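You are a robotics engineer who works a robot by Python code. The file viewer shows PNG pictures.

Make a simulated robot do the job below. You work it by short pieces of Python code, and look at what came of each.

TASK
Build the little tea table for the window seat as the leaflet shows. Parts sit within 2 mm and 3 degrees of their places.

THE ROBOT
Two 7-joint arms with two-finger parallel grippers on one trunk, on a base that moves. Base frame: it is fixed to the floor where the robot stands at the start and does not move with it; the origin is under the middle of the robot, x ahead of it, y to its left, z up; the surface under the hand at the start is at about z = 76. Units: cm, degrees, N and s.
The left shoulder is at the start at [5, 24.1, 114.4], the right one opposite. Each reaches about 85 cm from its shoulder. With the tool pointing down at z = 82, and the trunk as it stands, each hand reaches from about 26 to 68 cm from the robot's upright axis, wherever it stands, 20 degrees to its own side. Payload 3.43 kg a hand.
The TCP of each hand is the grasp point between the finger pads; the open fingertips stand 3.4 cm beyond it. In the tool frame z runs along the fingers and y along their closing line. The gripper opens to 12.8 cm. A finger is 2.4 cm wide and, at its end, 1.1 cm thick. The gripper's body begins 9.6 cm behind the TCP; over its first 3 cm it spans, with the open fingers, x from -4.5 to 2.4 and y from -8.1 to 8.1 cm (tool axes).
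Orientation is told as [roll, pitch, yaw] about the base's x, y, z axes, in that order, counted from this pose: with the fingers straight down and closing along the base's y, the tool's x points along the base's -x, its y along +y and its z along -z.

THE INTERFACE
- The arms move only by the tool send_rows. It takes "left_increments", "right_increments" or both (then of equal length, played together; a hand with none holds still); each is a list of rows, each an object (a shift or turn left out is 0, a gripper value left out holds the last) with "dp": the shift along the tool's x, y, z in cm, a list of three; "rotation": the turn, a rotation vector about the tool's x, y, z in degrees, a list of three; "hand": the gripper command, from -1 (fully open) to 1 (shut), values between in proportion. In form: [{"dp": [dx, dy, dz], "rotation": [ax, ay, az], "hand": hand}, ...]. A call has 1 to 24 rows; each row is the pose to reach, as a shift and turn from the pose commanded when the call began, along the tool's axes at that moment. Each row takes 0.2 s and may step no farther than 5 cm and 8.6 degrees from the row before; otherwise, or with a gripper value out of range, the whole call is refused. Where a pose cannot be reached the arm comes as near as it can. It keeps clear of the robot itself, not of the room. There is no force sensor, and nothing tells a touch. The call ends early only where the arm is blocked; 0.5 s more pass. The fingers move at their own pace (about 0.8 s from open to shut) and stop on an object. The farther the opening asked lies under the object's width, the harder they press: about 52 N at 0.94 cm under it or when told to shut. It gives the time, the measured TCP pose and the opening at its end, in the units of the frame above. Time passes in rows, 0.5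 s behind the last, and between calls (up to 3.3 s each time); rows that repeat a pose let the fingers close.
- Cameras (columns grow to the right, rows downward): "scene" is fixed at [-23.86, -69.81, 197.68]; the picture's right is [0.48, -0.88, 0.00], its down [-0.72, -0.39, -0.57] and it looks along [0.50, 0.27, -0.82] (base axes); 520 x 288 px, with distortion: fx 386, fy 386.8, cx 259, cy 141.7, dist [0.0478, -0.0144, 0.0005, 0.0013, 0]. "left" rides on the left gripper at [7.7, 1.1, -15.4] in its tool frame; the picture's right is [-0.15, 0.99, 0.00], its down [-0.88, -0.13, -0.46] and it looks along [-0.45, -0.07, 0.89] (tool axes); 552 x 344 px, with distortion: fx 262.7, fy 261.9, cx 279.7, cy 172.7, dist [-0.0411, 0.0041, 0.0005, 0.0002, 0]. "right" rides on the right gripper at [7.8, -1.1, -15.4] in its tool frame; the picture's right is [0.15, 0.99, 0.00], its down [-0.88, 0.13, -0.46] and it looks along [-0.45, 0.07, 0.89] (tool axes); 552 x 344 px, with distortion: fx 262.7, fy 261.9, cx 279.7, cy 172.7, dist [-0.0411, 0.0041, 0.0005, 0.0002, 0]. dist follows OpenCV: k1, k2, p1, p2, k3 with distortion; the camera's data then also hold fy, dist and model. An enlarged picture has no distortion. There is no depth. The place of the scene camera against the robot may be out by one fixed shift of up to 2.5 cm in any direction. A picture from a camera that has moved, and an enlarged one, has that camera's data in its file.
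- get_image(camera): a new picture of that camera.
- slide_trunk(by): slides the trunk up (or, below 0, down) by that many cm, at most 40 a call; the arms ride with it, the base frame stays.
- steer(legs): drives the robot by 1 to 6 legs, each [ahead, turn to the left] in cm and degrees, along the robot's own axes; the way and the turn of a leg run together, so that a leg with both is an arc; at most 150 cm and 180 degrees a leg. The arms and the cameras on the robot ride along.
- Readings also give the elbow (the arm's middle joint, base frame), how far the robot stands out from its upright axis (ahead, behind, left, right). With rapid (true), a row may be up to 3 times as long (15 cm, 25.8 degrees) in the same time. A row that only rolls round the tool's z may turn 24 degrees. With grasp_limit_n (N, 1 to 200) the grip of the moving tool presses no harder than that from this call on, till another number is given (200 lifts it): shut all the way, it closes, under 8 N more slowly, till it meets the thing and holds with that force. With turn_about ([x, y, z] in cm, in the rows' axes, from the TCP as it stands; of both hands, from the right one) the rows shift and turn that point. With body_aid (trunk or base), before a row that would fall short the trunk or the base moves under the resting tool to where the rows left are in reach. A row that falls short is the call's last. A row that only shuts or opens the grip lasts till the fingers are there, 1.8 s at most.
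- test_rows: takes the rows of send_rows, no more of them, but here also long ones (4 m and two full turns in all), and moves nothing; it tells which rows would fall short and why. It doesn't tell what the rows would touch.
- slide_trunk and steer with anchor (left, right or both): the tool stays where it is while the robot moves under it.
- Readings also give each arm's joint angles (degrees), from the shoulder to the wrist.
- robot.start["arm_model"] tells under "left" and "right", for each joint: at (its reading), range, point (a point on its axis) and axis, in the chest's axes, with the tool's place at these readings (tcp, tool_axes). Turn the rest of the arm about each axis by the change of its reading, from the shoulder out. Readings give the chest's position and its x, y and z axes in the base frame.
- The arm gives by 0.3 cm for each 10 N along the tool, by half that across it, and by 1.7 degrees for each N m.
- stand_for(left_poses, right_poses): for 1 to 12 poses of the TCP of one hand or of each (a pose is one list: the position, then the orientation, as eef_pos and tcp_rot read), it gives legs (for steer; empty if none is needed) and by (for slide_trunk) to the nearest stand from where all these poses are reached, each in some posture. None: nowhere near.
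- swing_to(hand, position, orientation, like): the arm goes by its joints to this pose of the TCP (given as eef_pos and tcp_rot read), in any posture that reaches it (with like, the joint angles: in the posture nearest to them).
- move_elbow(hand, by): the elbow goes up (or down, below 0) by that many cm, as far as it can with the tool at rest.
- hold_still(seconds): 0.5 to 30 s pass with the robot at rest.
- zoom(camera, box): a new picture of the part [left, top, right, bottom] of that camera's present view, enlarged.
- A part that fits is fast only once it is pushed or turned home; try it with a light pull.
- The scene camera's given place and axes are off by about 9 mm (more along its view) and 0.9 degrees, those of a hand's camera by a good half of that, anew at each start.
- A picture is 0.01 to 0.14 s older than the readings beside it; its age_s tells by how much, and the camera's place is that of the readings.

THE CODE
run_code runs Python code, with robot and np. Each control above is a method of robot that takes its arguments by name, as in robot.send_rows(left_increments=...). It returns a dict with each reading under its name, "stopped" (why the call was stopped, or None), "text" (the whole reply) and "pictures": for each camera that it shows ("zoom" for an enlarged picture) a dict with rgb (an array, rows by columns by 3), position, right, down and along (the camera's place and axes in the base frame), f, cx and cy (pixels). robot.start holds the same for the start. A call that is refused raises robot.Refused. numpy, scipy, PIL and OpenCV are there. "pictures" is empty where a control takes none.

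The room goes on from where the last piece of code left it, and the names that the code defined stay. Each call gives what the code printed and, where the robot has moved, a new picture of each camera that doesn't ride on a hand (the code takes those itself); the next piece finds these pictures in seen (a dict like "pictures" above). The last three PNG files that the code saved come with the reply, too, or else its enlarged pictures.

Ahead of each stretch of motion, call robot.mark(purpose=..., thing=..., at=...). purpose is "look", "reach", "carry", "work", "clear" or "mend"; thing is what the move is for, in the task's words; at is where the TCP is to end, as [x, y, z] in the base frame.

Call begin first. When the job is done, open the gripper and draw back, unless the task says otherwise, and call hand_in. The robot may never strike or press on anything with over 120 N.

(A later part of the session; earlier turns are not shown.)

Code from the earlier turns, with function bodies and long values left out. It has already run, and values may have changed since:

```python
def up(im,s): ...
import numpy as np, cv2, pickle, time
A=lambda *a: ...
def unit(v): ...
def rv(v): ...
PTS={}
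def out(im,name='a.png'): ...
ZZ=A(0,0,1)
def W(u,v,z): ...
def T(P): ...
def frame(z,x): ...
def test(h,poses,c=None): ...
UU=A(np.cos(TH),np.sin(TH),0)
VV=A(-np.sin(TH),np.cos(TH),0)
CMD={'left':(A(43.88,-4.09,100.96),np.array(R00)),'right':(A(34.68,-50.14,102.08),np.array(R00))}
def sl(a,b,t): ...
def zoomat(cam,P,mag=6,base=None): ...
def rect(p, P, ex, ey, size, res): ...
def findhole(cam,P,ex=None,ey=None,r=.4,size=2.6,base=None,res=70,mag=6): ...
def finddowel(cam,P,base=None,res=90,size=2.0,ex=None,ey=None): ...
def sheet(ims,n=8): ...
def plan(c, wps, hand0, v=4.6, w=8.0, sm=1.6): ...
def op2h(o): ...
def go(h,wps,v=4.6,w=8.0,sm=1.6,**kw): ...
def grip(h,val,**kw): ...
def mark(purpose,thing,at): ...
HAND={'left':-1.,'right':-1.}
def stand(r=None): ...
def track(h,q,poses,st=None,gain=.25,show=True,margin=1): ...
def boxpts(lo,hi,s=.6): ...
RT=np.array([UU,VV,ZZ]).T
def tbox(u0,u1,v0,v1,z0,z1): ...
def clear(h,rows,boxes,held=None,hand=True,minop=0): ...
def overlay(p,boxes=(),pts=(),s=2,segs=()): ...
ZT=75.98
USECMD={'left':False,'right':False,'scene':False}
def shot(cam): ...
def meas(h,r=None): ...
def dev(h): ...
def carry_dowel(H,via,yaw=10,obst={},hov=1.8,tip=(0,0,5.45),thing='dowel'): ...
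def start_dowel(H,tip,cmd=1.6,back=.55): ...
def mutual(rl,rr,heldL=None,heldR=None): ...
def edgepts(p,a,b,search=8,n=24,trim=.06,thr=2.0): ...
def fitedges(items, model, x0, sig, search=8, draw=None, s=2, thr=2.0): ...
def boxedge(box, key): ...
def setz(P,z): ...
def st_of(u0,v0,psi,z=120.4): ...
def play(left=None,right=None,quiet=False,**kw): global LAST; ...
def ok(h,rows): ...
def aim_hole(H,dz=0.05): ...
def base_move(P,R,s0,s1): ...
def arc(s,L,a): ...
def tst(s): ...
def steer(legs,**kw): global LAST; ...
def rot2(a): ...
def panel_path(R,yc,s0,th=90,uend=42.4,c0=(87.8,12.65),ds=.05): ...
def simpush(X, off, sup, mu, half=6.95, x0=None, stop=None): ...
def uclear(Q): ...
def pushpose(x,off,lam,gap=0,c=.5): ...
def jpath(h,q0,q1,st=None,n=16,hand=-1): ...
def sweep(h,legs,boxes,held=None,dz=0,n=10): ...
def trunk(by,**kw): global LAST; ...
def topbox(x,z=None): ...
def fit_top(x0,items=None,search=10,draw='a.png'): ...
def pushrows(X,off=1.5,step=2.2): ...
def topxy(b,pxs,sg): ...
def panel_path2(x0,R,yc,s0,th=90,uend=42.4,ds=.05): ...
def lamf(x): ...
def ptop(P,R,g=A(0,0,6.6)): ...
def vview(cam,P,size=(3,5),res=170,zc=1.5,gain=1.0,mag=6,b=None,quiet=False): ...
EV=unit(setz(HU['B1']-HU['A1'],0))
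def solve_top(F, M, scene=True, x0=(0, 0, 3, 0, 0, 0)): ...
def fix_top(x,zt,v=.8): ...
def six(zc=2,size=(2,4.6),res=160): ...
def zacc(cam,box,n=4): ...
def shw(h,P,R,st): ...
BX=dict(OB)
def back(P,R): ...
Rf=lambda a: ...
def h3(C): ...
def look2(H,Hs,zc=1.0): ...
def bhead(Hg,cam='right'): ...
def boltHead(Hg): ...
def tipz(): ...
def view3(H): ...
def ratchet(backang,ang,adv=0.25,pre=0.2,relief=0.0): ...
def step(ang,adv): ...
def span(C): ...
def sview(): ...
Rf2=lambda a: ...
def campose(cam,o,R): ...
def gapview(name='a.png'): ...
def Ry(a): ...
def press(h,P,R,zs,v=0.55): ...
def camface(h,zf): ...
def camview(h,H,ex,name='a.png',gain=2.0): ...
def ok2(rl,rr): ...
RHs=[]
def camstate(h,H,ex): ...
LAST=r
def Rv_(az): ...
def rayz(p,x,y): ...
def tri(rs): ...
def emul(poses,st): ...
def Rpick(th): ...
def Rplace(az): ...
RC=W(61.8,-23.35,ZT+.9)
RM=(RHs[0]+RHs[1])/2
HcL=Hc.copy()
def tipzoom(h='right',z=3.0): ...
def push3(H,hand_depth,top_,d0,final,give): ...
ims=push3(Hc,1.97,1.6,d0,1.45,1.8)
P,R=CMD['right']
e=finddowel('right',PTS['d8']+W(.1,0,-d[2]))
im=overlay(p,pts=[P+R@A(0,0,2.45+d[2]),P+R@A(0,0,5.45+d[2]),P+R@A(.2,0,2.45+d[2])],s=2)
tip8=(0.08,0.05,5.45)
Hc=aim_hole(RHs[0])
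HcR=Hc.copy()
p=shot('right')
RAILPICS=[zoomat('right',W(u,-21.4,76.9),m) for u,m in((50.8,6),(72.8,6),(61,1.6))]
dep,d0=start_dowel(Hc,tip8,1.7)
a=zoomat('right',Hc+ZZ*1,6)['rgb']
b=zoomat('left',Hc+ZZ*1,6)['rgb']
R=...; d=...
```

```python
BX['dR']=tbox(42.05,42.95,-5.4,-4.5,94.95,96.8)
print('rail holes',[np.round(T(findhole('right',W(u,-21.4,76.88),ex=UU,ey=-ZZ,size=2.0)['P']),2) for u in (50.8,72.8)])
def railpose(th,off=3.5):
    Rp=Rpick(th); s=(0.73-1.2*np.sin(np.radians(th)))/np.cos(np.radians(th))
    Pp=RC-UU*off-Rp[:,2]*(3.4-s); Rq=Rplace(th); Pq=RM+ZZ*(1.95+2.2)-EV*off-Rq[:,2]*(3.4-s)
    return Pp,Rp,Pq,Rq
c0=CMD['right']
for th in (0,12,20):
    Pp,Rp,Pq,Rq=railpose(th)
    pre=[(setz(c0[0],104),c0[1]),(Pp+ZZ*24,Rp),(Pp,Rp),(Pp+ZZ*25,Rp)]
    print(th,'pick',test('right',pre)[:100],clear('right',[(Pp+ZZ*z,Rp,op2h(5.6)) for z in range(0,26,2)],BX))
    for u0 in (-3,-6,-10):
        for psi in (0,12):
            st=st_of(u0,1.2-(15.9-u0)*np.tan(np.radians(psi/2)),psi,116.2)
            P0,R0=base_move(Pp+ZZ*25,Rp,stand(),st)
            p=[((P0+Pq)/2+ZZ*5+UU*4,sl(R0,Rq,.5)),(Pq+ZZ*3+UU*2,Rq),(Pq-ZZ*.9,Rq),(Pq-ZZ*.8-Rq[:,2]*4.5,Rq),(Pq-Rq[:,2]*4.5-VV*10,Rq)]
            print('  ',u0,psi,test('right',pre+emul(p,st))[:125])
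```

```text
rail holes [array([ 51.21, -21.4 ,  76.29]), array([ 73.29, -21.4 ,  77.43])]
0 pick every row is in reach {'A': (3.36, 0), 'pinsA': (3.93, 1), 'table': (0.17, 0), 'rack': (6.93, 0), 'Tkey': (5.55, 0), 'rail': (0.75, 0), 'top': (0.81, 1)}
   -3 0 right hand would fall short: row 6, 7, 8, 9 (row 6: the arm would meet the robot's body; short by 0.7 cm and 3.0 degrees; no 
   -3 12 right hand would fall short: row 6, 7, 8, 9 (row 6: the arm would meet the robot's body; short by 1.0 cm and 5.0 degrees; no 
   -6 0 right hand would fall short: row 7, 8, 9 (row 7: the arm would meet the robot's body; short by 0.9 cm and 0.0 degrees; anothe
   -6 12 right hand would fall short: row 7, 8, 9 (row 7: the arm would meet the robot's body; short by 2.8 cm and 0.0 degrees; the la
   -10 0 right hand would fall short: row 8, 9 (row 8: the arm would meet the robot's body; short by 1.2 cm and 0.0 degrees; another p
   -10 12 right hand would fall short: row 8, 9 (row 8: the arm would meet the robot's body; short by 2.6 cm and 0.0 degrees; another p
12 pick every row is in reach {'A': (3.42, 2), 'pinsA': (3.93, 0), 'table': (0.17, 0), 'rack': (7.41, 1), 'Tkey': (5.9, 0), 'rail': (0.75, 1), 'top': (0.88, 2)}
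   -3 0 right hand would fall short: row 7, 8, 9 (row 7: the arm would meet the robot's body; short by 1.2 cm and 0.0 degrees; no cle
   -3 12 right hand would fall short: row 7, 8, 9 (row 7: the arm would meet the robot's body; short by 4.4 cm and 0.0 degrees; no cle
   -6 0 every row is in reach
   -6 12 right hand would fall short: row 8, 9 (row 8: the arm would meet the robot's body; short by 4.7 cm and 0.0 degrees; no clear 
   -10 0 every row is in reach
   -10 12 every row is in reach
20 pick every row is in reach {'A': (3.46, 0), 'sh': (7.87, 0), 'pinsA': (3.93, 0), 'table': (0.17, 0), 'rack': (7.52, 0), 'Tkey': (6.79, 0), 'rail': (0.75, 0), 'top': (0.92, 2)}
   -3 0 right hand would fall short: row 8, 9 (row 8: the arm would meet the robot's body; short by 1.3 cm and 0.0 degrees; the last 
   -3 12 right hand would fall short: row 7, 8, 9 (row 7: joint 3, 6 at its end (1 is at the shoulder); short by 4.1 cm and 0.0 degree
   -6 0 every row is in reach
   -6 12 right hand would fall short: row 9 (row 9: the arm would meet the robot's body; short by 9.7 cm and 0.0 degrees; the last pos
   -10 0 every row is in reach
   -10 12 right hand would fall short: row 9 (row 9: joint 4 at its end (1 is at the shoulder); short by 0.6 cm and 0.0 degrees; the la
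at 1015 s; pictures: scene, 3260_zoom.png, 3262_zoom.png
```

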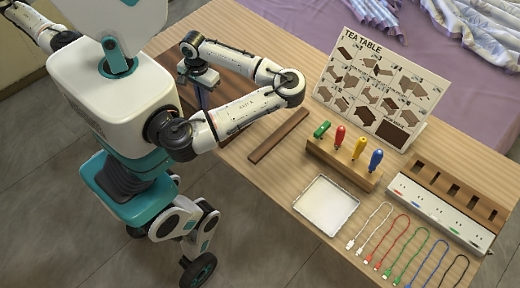

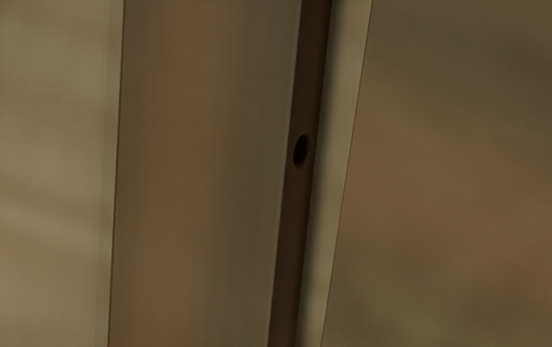

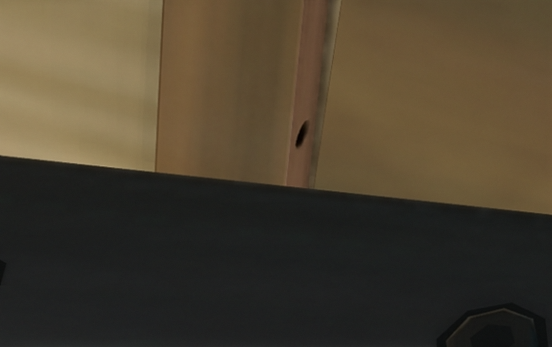

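```python
print({k:LAST[k] for k in LAST if 'stand' in k or 'out' in k})
print(LAST['text'][-900:])
s=shot('scene')
def foot(u0,b=36,a=36,w=33): 
    c=[W(u0+a,1.2+w,0),W(u0+a,1.2-w,0),W(u0-b,1.2-w,0),W(u0-b,1.2+w,0)]; return [(c[i],c[(i+1)%4]) for i in range(4)]
out(overlay(s,segs=foot(0)+foot(-9),s=3),'a.png')
pl=shot('left'); out(up(pl['rgb'],2),'b.png')
```

```text
{"right joints allow a turn about the tool's z of": [120.0, -270.0], 'stands out': [39.9, 28.0, 60.6, 41.4]}
time_s: 1014.9
left_eef_pos: [56.46, 20.16, 109.16]
left_tcp_rot: [-0.5, 49.9, 81.1]
left_opening: 3.0
left_joint angles: [87.2, 95.9, -72.0, 109.7, -38.2, 84.5, -66.5]
left_elbow: [32.82, 49.85, 116.76]
right_eef_pos: [40.18, -15.08, 98.75]
right_tcp_rot: [0.1, -0.2, -4.1]
right_opening: 0.61
right_joint angles: [98.0, 25.2, -83.1, 131.4, 102.0, -92.8, 97.1]
right_elbow: [39.78, -44.97, 120.36]
right joints allow a turn about the tool's z of: [120.0, -270.0]
trunk travel left (down, up): [-33.3, 6.9]
robot x, y, heading: [15.79, -2.39, -13.9]
stands out: [39.9, 28.0, 60.6, 41.4]
chest position: [15.62, -2.57, 116.06]
chest axes: [[0.9707, -0.2402, 0.0011], [0.2402, 0.9707, -0.0001], [-0.0011, 0.0004, 1.0]]
at 1015 s; pictures: a.png, b.png
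```

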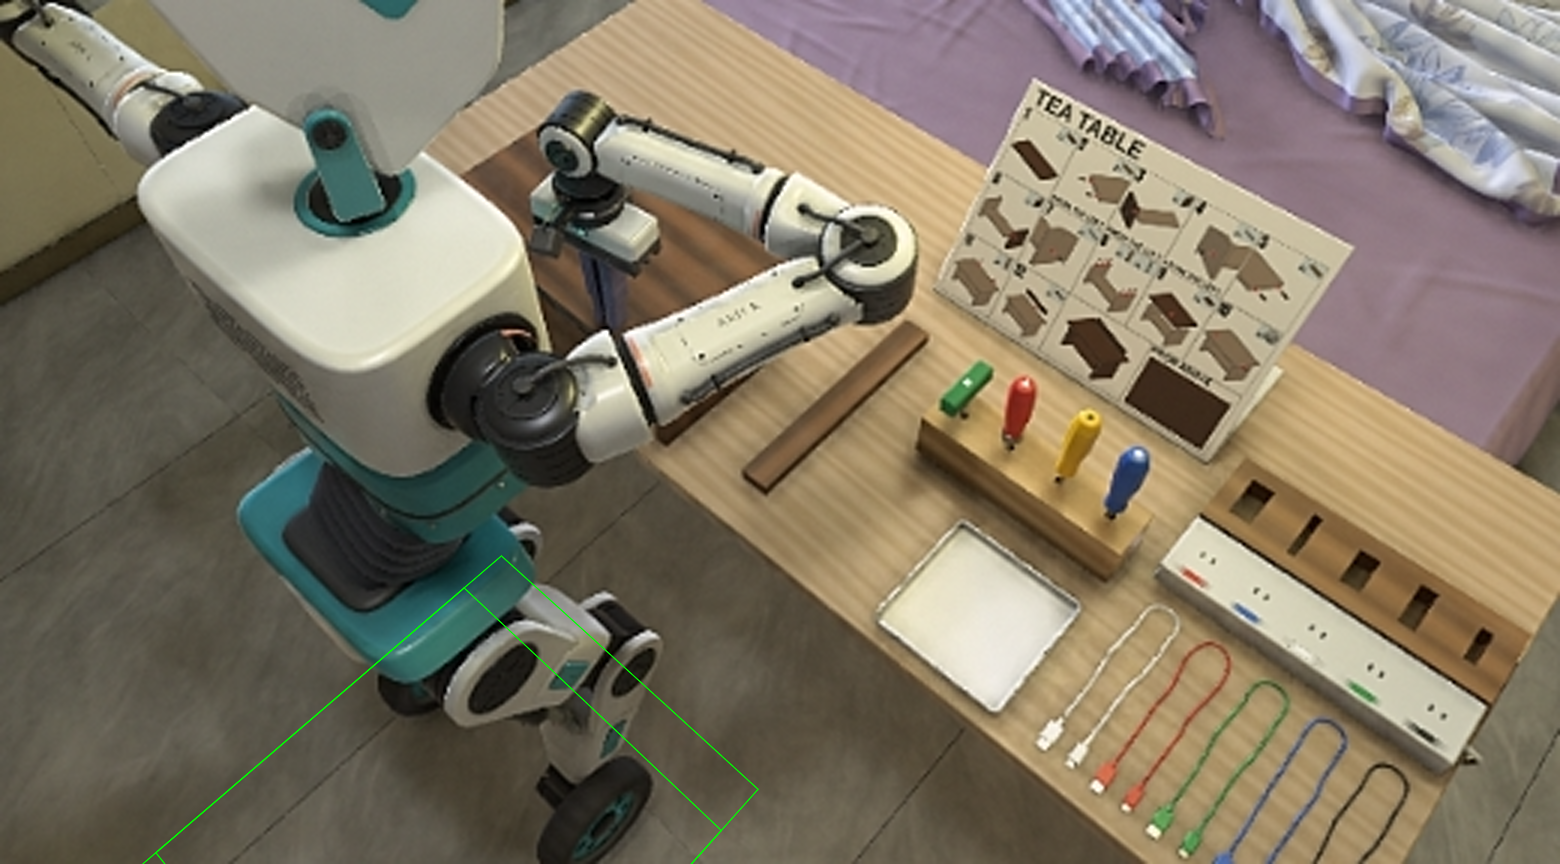

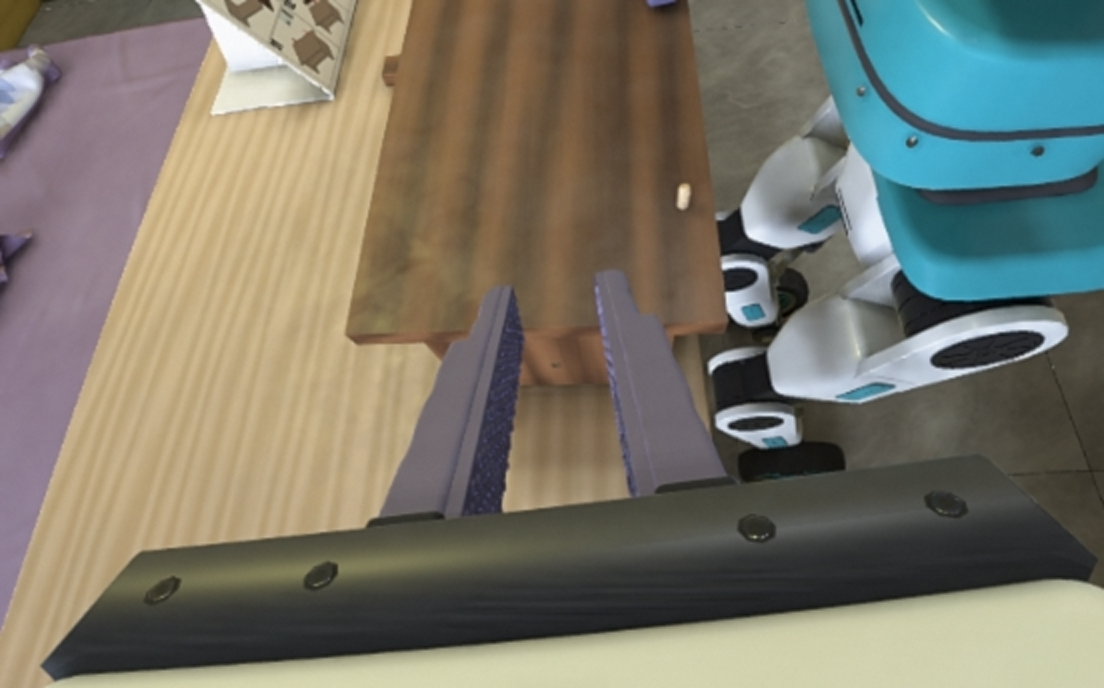

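```python
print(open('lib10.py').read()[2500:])
RB0=(W(61.8,-23.35,ZT+.9),RT,A(16,2.0,.9))
def railbox(x): return (RB0[0]+W(x[0],x[1],0),rv([0,0,x[2]])@RB0[1],A(16+x[3],2+x[4],.9))
zs=[zoomat('scene',W(u,-23.3,77),6) for u in (52,71)]
keys=['x++','x-+','x--','y-+','y++','y--']
x=fitedges([(z,keys) for z in zs]+[(RAILPICS[2],['x++','x-+','y-+']),(RAILPICS[1],['x++','x-+','y++'])],lambda x,k:boxedge(railbox(x),k),[0,0,0,0,0],[1,1,2,.3,.3],search=8,draw='a.png',s=1.6)
```

```text
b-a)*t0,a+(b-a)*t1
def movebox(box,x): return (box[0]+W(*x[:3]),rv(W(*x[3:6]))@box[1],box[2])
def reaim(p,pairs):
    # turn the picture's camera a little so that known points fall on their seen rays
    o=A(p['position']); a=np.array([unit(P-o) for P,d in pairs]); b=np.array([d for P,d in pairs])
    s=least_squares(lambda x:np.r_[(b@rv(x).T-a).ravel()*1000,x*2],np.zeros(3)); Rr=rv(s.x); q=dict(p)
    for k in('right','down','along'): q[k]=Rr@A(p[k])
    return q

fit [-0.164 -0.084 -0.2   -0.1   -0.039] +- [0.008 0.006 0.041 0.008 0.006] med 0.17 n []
at 1015 s; pictures: a.png
```

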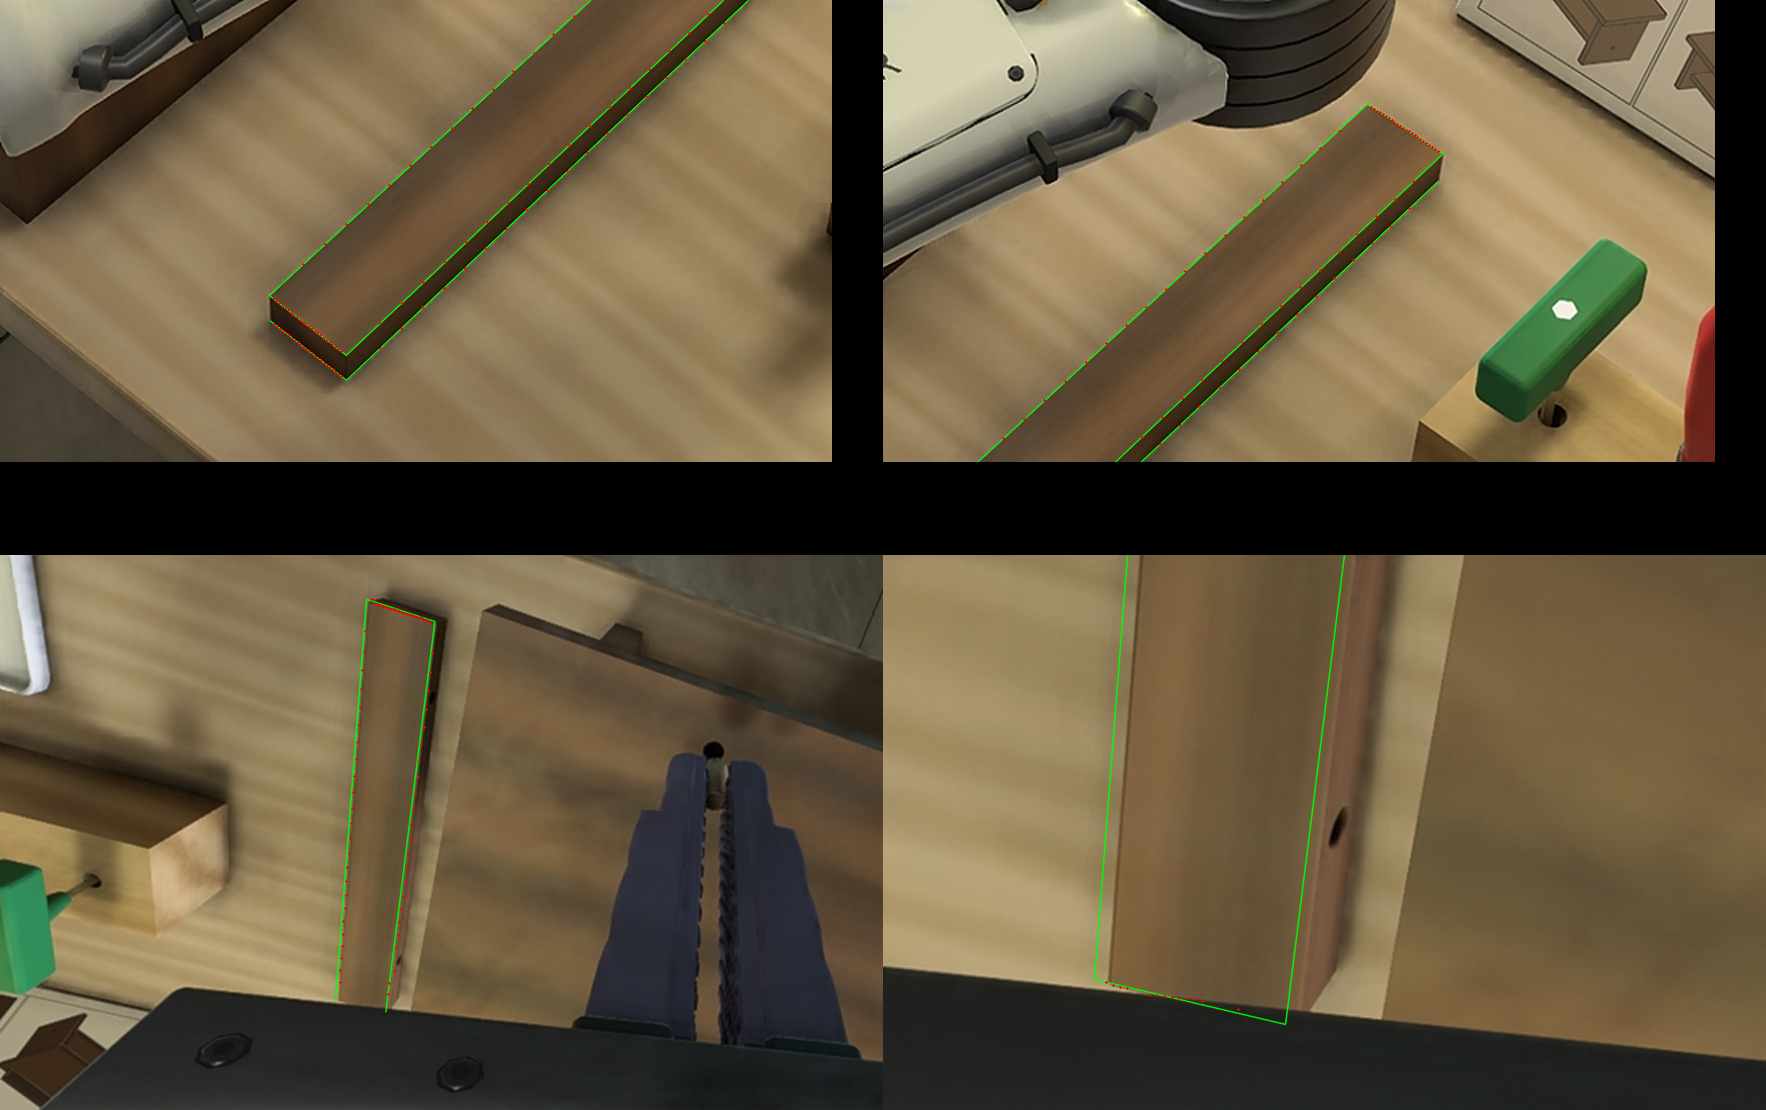

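```python
RB=railbox(x); RC=RB[0].copy()
def edgeview(p,u,size=(9,3.2),res=100):
    # plane of the drilled face, shifted so that its upper edge lies at its true height
    a,b=boxedge(RB,'x++'); ea=unit(b-a); P0=a+ea*(u-T(a)[0])
    q=edgepts(p,P0-ea*3,P0+ea*3,search=28 if p['f']>1000 else 6,n=20)
    im,f=rect(p,P0-ZZ*.9,ea,-ZZ,size,res); im=np.clip(im*1.8,0,255).astype(np.uint8)
    for t in np.arange(-4,4.1,1): cv2.line(im,(int(size[0]*res/2+t*res),0),(int(size[0]*res/2+t*res),12),(0,255,0),1)
    return im
z1=zoomat('right',W(48.3,-21.4,76.9),5)
out(np.vstack([edgeview(z1,48.5,(9,5)),edgeview(RAILPICS[1],75,(9,5))]),'a.png')
```

```text
at 1015 s; pictures: a.png
```

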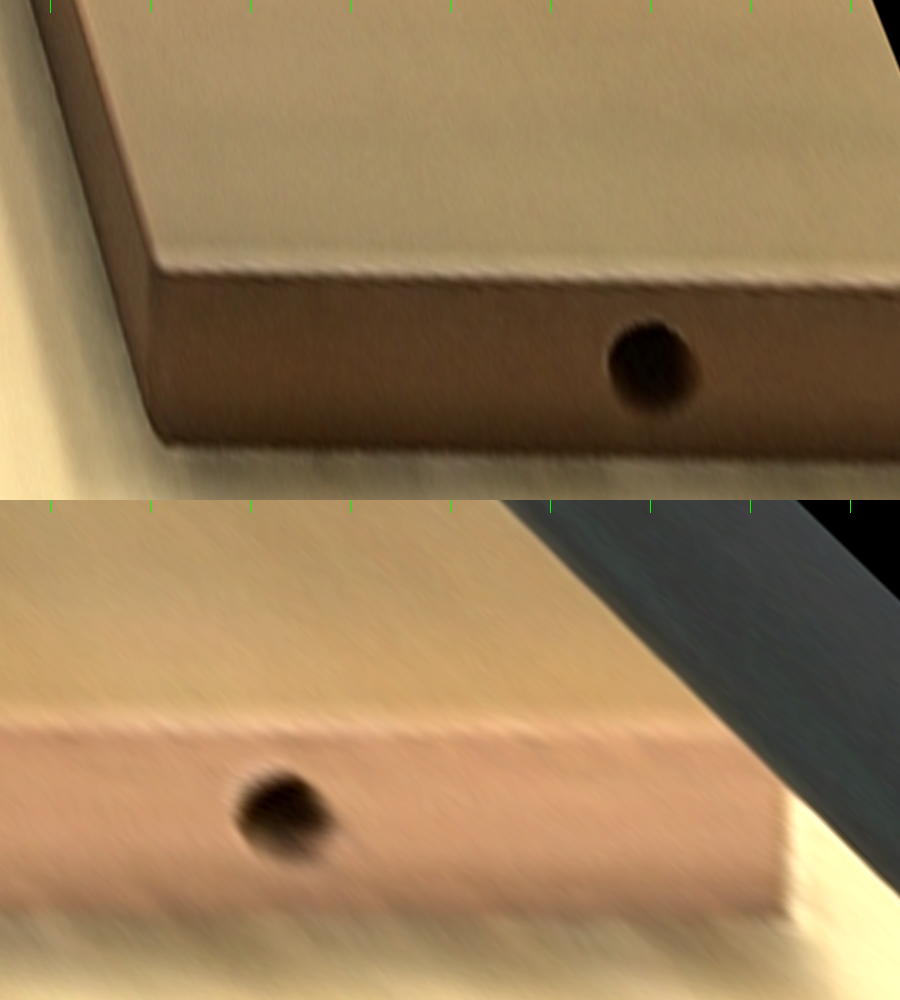

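```python
TH=12
Pp,Rp,Pq,Rq=railpose(TH); Rp=rv([0,0,-.2])@Rp
c,R=CMD['right']; Pu=setz(c,Hc[2]+5.45-1.64-.1); o=op2h(1.6)
rows0=[(Pu,R,1),(Pu,R,o),(Pu,R,o),(Pu,R,o)]+plan((Pu,R),[(setz(Pu,102.5),None,None,1.8)],o,sm=.6)
rows=plan(rows0[-1][:2],[(W(53,-20,103),Rp,op2h(5.6)),(Pp+ZZ*18-VV*1.5,None),(Pp+ZZ*7-VV*.8,None),(Pp+ZZ*3.2,None,None,2)],o)
print(clear('right',rows,BX),ok('right',rows0+rows),np.round(T(Pp),2))
track('right',LAST['right_joint angles'],rows[::3]+rows[-1:]);
assert ok('right',rows0+rows) and min(v[0] for v in clear('right',rows,BX).values())>.7
mark('clear','dowel',rows0[-1][0]); play(right=rows0,quiet=True)
DRpic=zoomat('right',HcR+ZZ*1,6); DRdev=dev('right')
e=finddowel('right',HcR+ZZ*1.8); print('top if 1.8 proud',np.round(T(e['P']-HcR),2),e['r'],e['e'])
out(sheet([DRpic['rgb'],up(e['im'],1.9),ims[0]['rgb']],3),'a.png')
```

```text
{'A': (3.52, 11), 'pinsA': (4.0, 11), 'table': (3.37, 11), 'rack': (6.92, 9), 'Tkey': (6.98, 11), 'rail': (1.75, 11), 'top': (0.97, 11), 'dR': (2.32, 0)} True [ 57.53 -23.43  79.73]
[ 43  -6 103] [103  28 -80 130 109 -95  94] elb [ 32 -37   7] 
[ 51 -17 103] [104  51 -82 132 100 -97  79] elb [ 25 -47   5] 
[ 57 -25  96] [ 95  64 -89 125  85 -88  61] elb [ 20 -51   1] 
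[ 58 -24  85] [ 82  61 -97 123  68 -75  65] elb [ 21 -50  -2] 
[ 58 -23  83] [ 79  60 -98 121  65 -73  66] elb [ 22 -50  -4] 
right dev [ 0.11 -0.09  0.1 ] [ 0.14 -0.15 -0.28]
top if 1.8 proud [-0.19  0.03  1.8 ] 0.20564027377642885 0.3932200906837373
at 1017 s; pictures: scene, a.png
```

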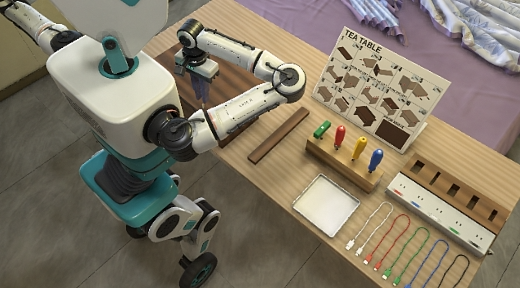

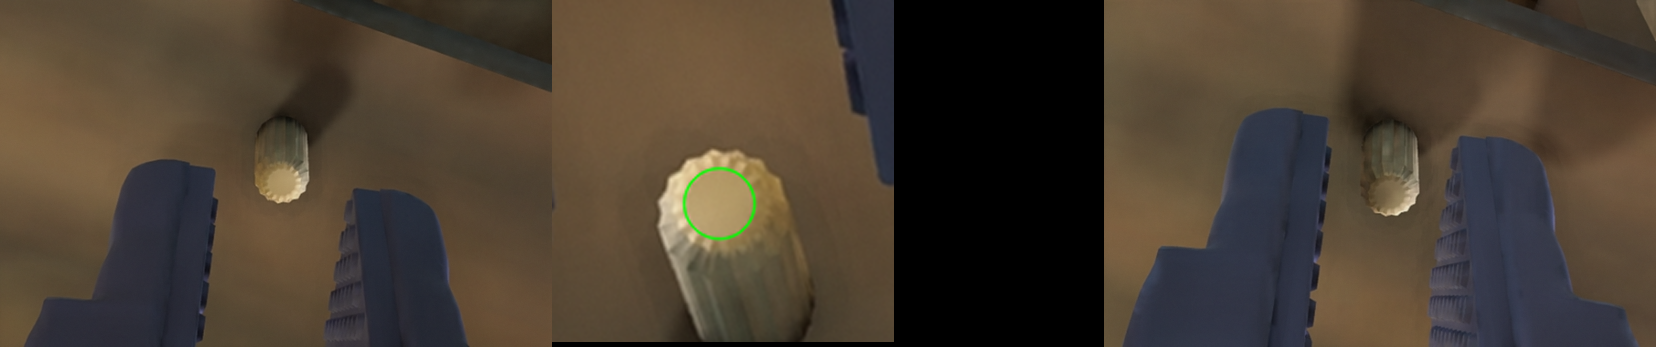

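```python
mark('reach','rail',Pp); play(right=rows); d=dev('right')
p=shot('right'); pz=zoomat('right',RC-UU*3.5+ZZ*.9,2.2)
RBc=(RB[0]-W(*d),RB[1],A(16,1.96,.9))
x2=fitedges([(p,[('x++',0,.6),('x-+',0,.6),'y-+']),(pz,[('x++',0.15,.55),('x-+',0.15,.55)])],lambda x,k:boxedge((RBc[0]+W(x[0],x[1],0),rv([0,0,x[2]])@RBc[1],A(16,1.96+x[3],.9)),k),[0,0,0,0],[1,1,2,.2],search=7,draw='a.png',s=1.6)
```

```text
right T [ 57.66 -23.48  82.89] err(uvz) [ 0.13 -0.05 -0.04] rot [0.1 0.1 0.1] open 5.52 q [75, 60, -94, 121, 64, -75, 65]
right dev [0.08 0.02 0.02] [ 0.1   0.06 -0.03]
fit [-0.    -0.007 -0.056 -0.011] +- [1.    0.01  0.095 0.005] med 0.15 n []
at 1020 s; pictures: scene, a.png
```

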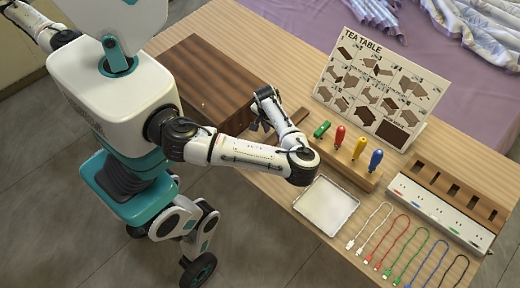

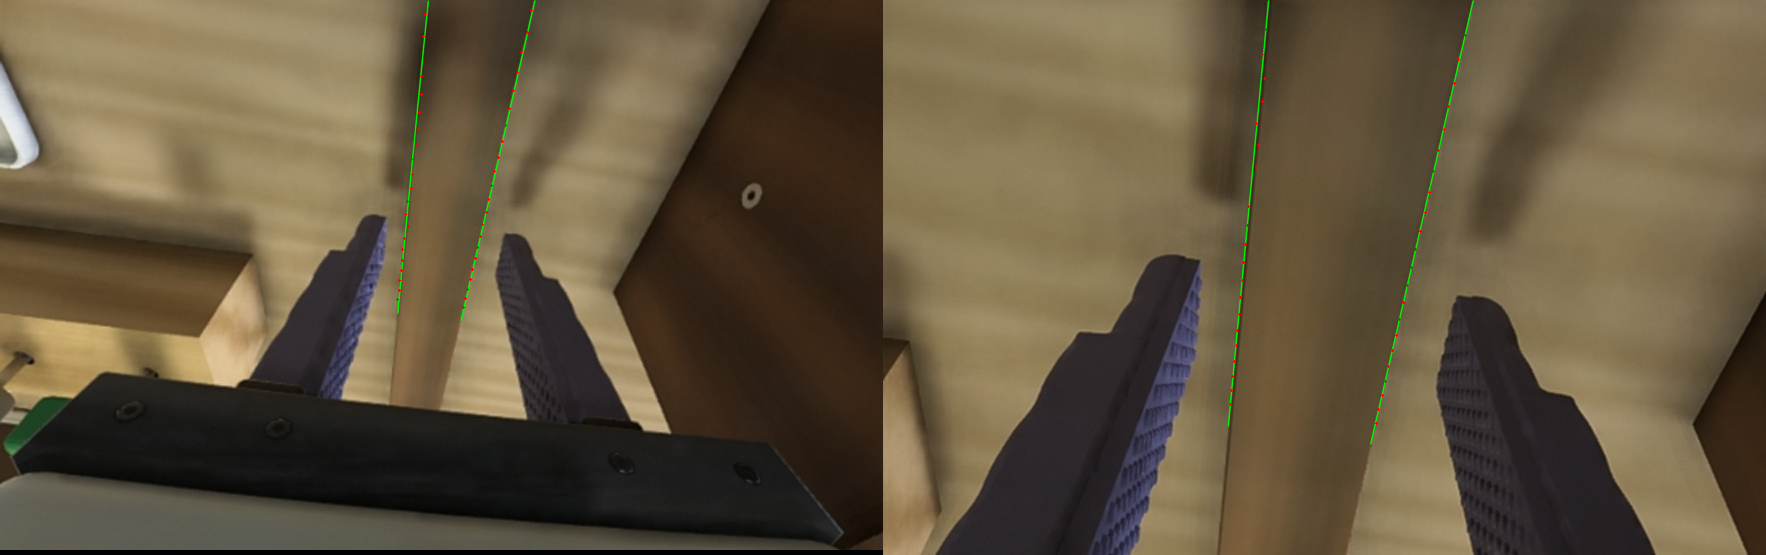

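```python
go('right',[(Pp,None,None,1.5)],sm=1,quiet=True); d=dev('right')
a=shot('right')['rgb']; s0=zoomat('scene',W(72,-23.4,77),6)
r=grip('right',1); d=dev('right'); Pg,Rg=meas('right')
s1=zoomat('scene',W(72,-23.4,77),6)
out(np.vstack([np.hstack([a,shot('right')['rgb']]),np.pad(np.hstack([s0['rgb'],s1['rgb']]),((0,0),(0,64),(0,0)))]),'a.png')
```

```text
right dev [ 0.02 -0.24  0.14] [ 0.12  0.06 -0.03]
right T [ 57.54 -23.58  79.87] err(uvz) [ 0.01 -0.15  0.14] rot [0.  0.  0.1] open 3.95 q [72, 59, -95, 119, 60, -71, 66]
right dev [ 0.02 -0.23  0.14] [ 0.04 -0.01 -0.02]
at 1022 s; pictures: scene, a.png
```

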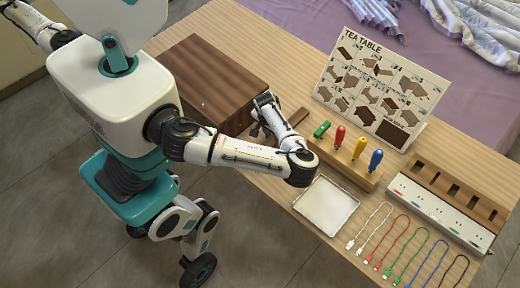

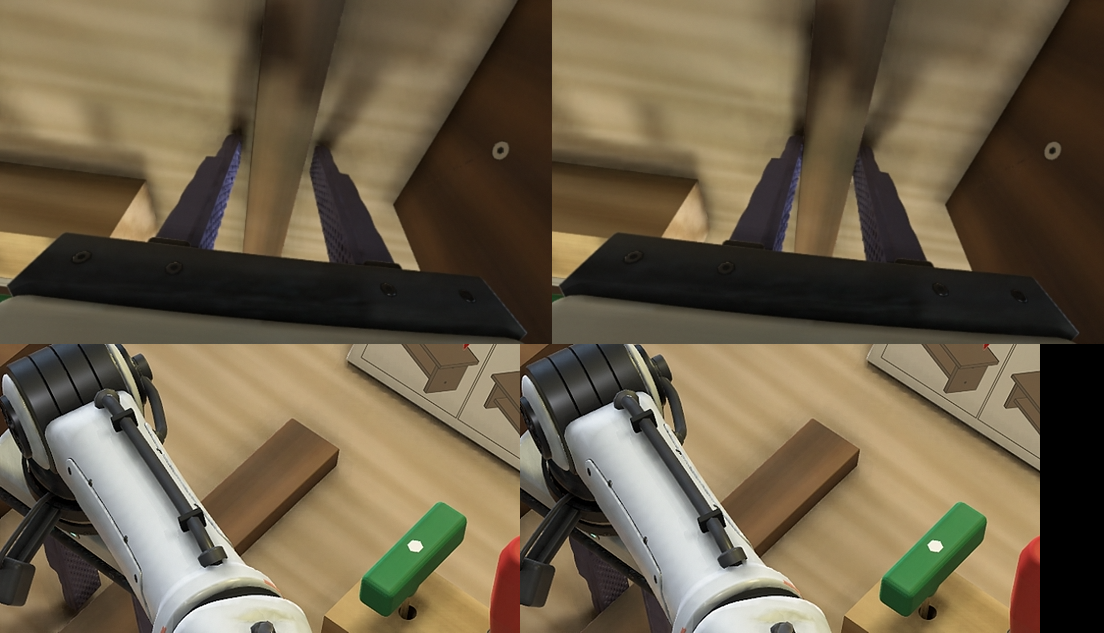

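```python
g=Rg.T@(RC-Pg); g[1]=0; ex=Rg.T@RB[1][:,0]; ex[1]=0; ex=unit(ex); ey=A(0,1,0); GR=(g,np.array([ex,ey,np.cross(ex,ey)]).T); print(GR)
RH=A(16,2,.9); railpts=boxpts(-RH,RH,.6)@GR[1].T+GR[0]
def tool_for_rail(C,Rr): R=Rr@GR[1].T; return C-R@GR[0],R
def rail_of(P,R): return (P+R@GR[0],R@GR[1],RH)
DL=setz(HcL+W(-.01,.09,0),94.95); DR=setz(HcR+W(.07,.01,0),94.95); DM=(DL+DR)/2; DV=unit(DL-DR); DU=np.cross(DV,ZZ); print(T(DL),T(DR),np.linalg.norm(DL-DR),np.degrees(np.arctan2(T(DU)[1],T(DU)[0])))
RrF=np.array([DV,-ZZ,np.cross(DV,-ZZ)]).T
BR={k:v for k,v in BX.items() if k!='rail'}
c=CMD['right']
lift=plan(c,[(c[0]+ZZ*3-VV*.3,None,None,2),(c[0]+ZZ*12-VV*1.5,None),(c[0]+ZZ*24-VV*1.5+UU*1,None)],1)
print('lift',len(lift),clear('right',lift[1:],BR,railpts),ok('right',lift))
s0=stand(); s1=arc(s0,-25,0)
cR=base_move(lift[-1][0],lift[-1][1],s0,s1); cL=base_move(*CMD['left'],s0,s1)
def plan_turn(cR,cL):
    Ph,Rh=tool_for_rail(DM+ZZ*(1.8+1.3+2)+DU*1.5,RrF)
    rr=plan(cR,[((cR[0]+Ph)/2+UU*5+ZZ*2-VV*3,sl(cR[1],Rh,.55)),(Ph+ZZ*1.2-VV*3,Rh),(Ph,Rh,None,2)],1)
    RL=frame(-ZZ,-DU); rl=plan(cL,[(DM+ZZ*15,RL,1)],HAND['left'])
    return rl,rr
rl,rr=plan_turn(cR,cL)
BC=dict(BR,chest=tbox(-22,4,-17,19,90,128))
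print(len(rl),len(rr),clear('right',rr,BC,railpts),clear('left',rl,BC),mutual(rl,rr,None,railpts))
q=track('right',LAST['right_joint angles'],lift[::3]+lift[-1:])[-1][0]; print()
q=track('right',q,rr[::3]+rr[-1:],s1)[-1][0]; print()
ql=track('left',LAST['left_joint angles'],rl[::3]+rl[-1:]+[(DM+ZZ*5.5,rl[-1][1])],s1)
Ph,Rh=rr[-1][:2]; Pe=tool_for_rail(DM+ZZ*3.2,RrF)[0]
print(test('right',[x[:2] for x in lift[3::4]+lift[-1:]]+emul(rr[1::2]+rr[-1:]+[(Pe,Rh),(Pe-DU*4.5,Rh),(Pe-DU*4.5-DV*12+ZZ*3,Rh)],s1)))
print(test('left',emul(rl[1::2]+rl[-1:]+[(DM+ZZ*5,rl[-1][1]),(DM+ZZ*5+DV*11,rl[-1][1]),(DM+ZZ*5-DV*11,rl[-1][1])],s1)))
```

```text
(array([-3.371,  0.   ,  3.771]), array([[-0.978,  0.   , -0.208],
       [ 0.   ,  1.   ,  0.   ],
       [ 0.208,  0.   , -0.978]]))
[43.027 17.005 94.95 ] [42.532 -4.965 94.95 ] 21.976024901230247 -1.2890830119462469
lift 8 {'A': (3.77, 0), 'pinsA': (4.25, 0), 'table': (2.28, 0), 'rack': (7.94, 2), 'Tkey': (6.38, 0), 'leaflet': (5.38, 6), 'top': (1.23, 0)} True
15 18 {'A': (4.9, 17), 'B': (4.9, 17), 'pinsA': (3.96, 17), 'pinsB': (3.98, 17), 'top': (3.05, 12), 'dL': (1.26, 17), 'dR': (1.26, 17), 'chest': (7.78, 14)} {} (np.float64(2.6), 13)
[ 58 -23  80] [ 72  59 -95 119  60 -72  66] elb [ 22 -50  -6] 
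[ 58 -25  90] [ 82  64 -88 124  73 -82  62] elb [ 20 -51  -2] 
[ 58 -25 102] [ 96  62 -79 120  90 -96  58] elb [ 21 -50   2] 
[ 59 -25 104] [ 98  61 -79 119  92 -98  58] elb [ 22 -50   3] 

[ 34 -24 104] [ 99  60 -80 120  90 -98  58] elb [ 22 -50   3] 
[ 37 -21 104] [101  50 -86 125  73 -97  56] elb [ 26 -47   4] 
[ 40 -17 104] [103  41 -96 129  53 -97  52] elb [ 29 -43   5] 
[ 42 -12 103] [ 103   32 -108  131   30  -97   48] elb [ 32 -39   5] 
[ 42  -6 102] [ 100   20 -121  130    9 -102   44] elb [ 34 -33   4] 
[ 41   0 101] [  97   11 -130  123   -8 -102   37] elb [ 36 -28   3] 
[ 41   2 100] [  94    8 -127  119   -9 -102   34] elb [ 36 -27   1] 

[ 25  32 109] [ 87  94 -72 109 -39  85 -68] elb [ 5 55  1] 
[ 29  27 109] [ 90  74 -70 105 -49  90 -72] elb [15 53  1] 
[ 33  21 109] [ 95  54 -72  96 -58  97 -81] elb [25 48  2] 
[ 37  14 110] [101  35 -77  85 -66 102 -96] elb [31 40  5] 
[ 41   8 110] [ 106   18  -84   71  -74  104 -116] elb [34 32  9] 
[ 43   6 110] [ 108   11  -87   65  -76  103 -125] elb [34 28 10] 
[ 43   6 100] [ 101   14  -92   73  -80   93 -122] elb [35 30  6] 
every row is in reach
every row is in reach
at 1022 s; pictures: scene
```

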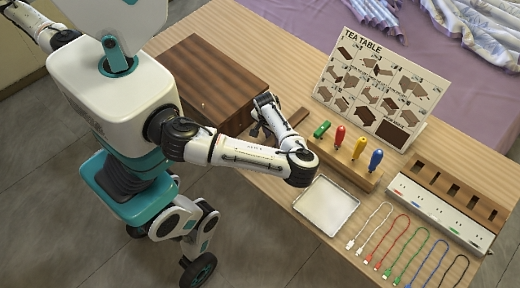

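```python
g0=shot('right')['rgb']
mark('carry','rail',tool_for_rail(DM+ZZ*3.3,RrF)[0]); play(right=lift)
g1=shot('right')['rgb']; out(np.hstack([g0,g1]),'a.png')
assert LAST['right_opening']>3.7
print(sweep('right',[(-25,0)],BR,railpts),sweep('left',[(-25,0)],BR))
r=steer([[-25,0]])
```

```text
right T [ 58.35 -25.2  103.88] err(uvz) [-0.18 -0.26  0.15] rot [0.1 0.2 0.1] open 3.95 q [100, 61, -80, 119, 93, -98, 58]
{'leaflet': (5.38, 0)} {}
stopped None stand [-9.3  1.3 -0.2] 116.1 L [ 25.   32.9 109.2] R [ 33.2 -25.2 103.6]
at 1026 s; pictures: scene, a.png
```

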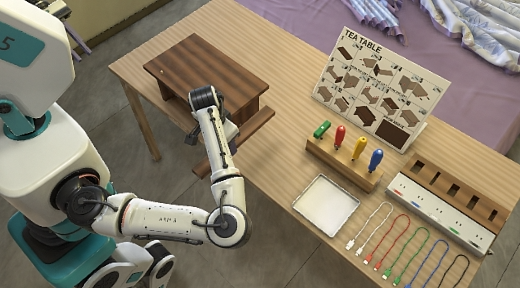

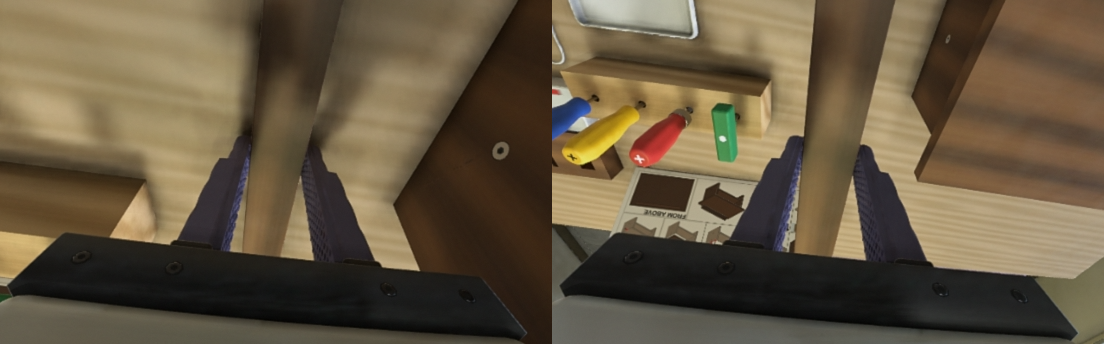

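```python
def plan_turn(cR,cL):
    Ph,Rh=tool_for_rail(DM+ZZ*(1.8+1.4+2)+DU*1.0,RrF)
    rr=plan(cR,[((cR[0]+Ph)/2+UU*5+ZZ*2-VV*3,sl(cR[1],Rh,.55)),(Ph+ZZ*1.0-VV*3,Rh),(Ph,Rh,None,2)],1)
    RL=frame(-ZZ,-DU); rl=plan(cL,[(DM+ZZ*16,RL,1)],HAND['left'])
    return rl,rr
rl,rr=plan_turn(CMD['right'],CMD['left'])
cl=clear('right',rr,BC,railpts); m=mutual(rl,rr,None,railpts); print(len(rl),len(rr),cl,m)
assert ok2(rl,rr) and m[0]>2.5 and min(v[0] for v in cl.values())>1.1
SC0=[zoomat('scene',D+ZZ*.9,6) for D in (DL,DR)]
mark('carry','rail',tool_for_rail(DM+ZZ*3.3,RrF)[0]); play(left=rl,right=rr)
USECMD['left']=USECMD['right']=False
pl=shot('left'); pr=shot('right')
out(np.vstack([up(pl['rgb'],2),up(pr['rgb'],2)]),'a.png')
```

```text
15 18 {'A': (5.0, 17), 'B': (5.0, 17), 'pinsA': (4.2, 17), 'pinsB': (4.22, 17), 'top': (3.0, 12), 'dL': (1.35, 17), 'dR': (1.35, 17), 'chest': (7.29, 14)} (np.float64(3.1), 13)
left T [ 42.83   5.87 110.95] err(uvz) [ 0.05 -0.15  0.  ] rot [ 0.1  0.2 -0.3] open 0.0 q [110, 10, -86, 62, -76, 105, -126]
right T [ 40.59   1.82 100.36] err(uvz) [-0.11 -0.16  0.21] rot [0.1 0.1 0.2] open 3.95 q [93, 10, -125, 121, -10, -102, 32]
at 1031 s; pictures: scene, a.png
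```

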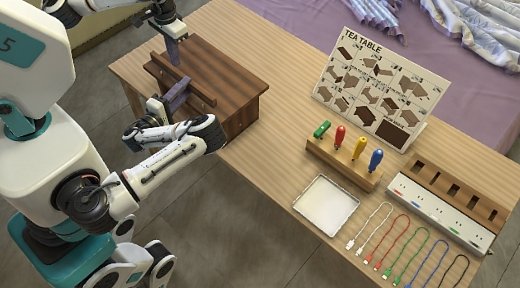

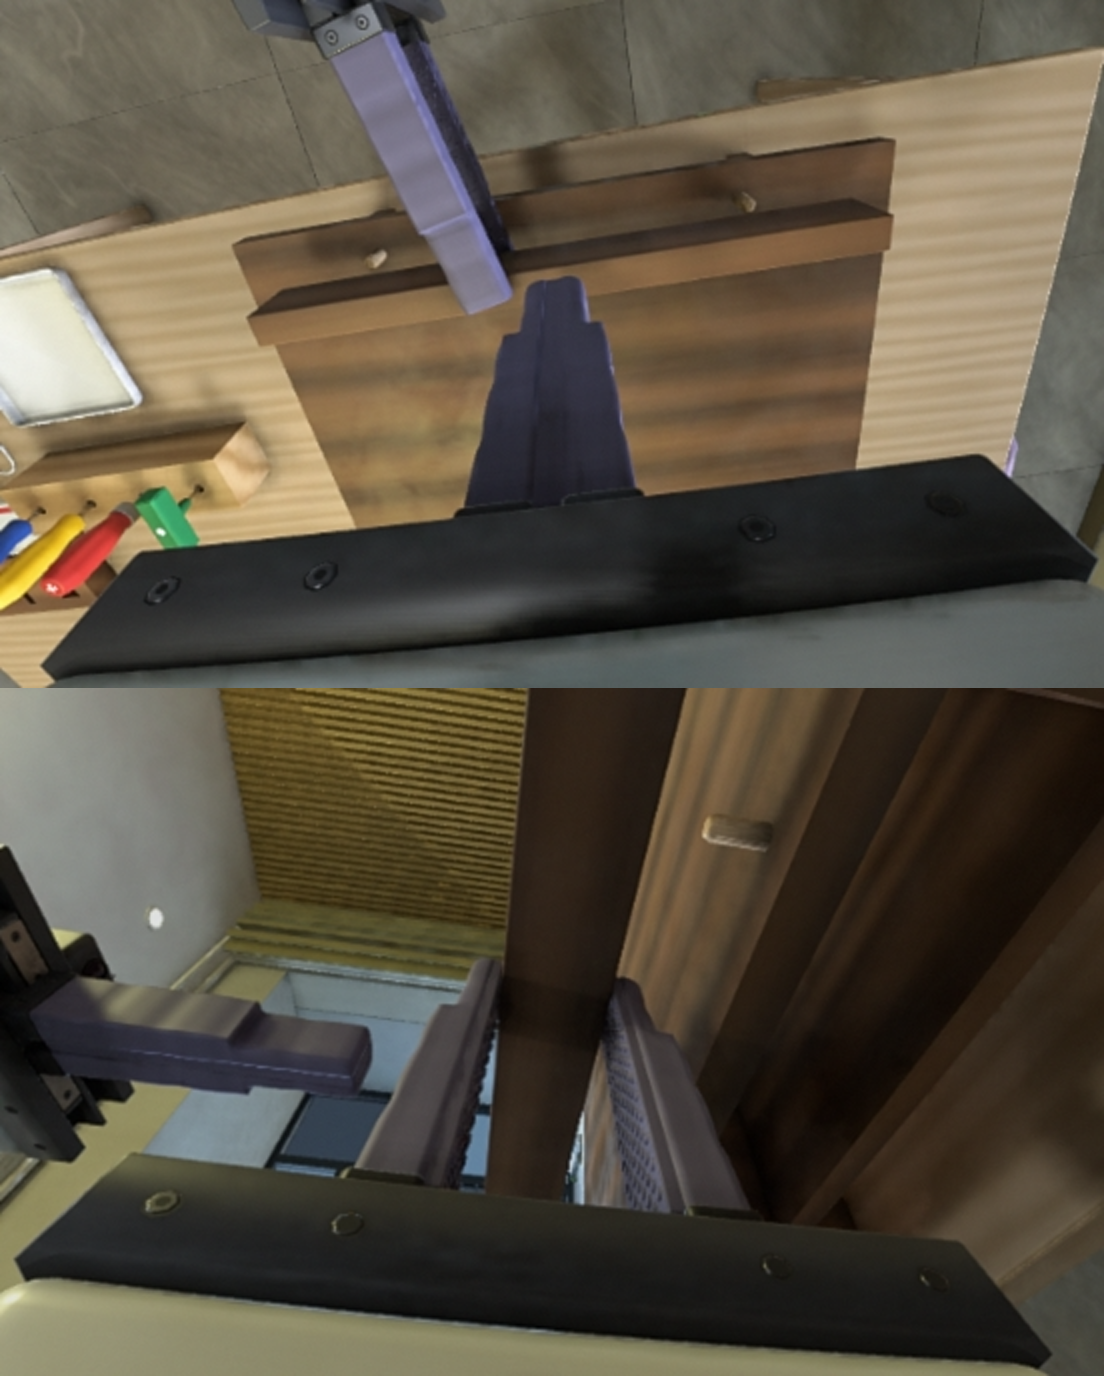

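```python
def dowel_rays(cam,b):
    E=[finddowel(cam,D+ZZ*1.8,base=b,size=1.8) for D in (DL,DR)]
    print(cam,[(np.round(T(e['P']-D-ZZ*1.8)[:2],2),round(e['r'],3),round(e['e'],2)) for e,D in zip(E,(DL,DR))]); return E
EL=dowel_rays('left',pl); ps=shot('scene'); ES=dowel_rays('scene',ps)
out(np.vstack([sheet([up(e['im'],2) for e in EL+ES],4),np.zeros((4,4*324,3),np.uint8)])[:, :],'a.png')
out(sheet([e['p']['rgb'] for e in EL+ES],2),'b.png')
```

```text
left [(array([-0.13, -0.11]), np.float64(0.207), 0.47), (array([-0.24,  0.06]), np.float64(0.207), 0.48)]
scene [(array([-0.01, -0.1 ]), np.float64(0.233), 0.45), (array([-0.13, -0.05]), np.float64(0.231), 0.82)]
at 1031 s; pictures: a.png, b.png
```

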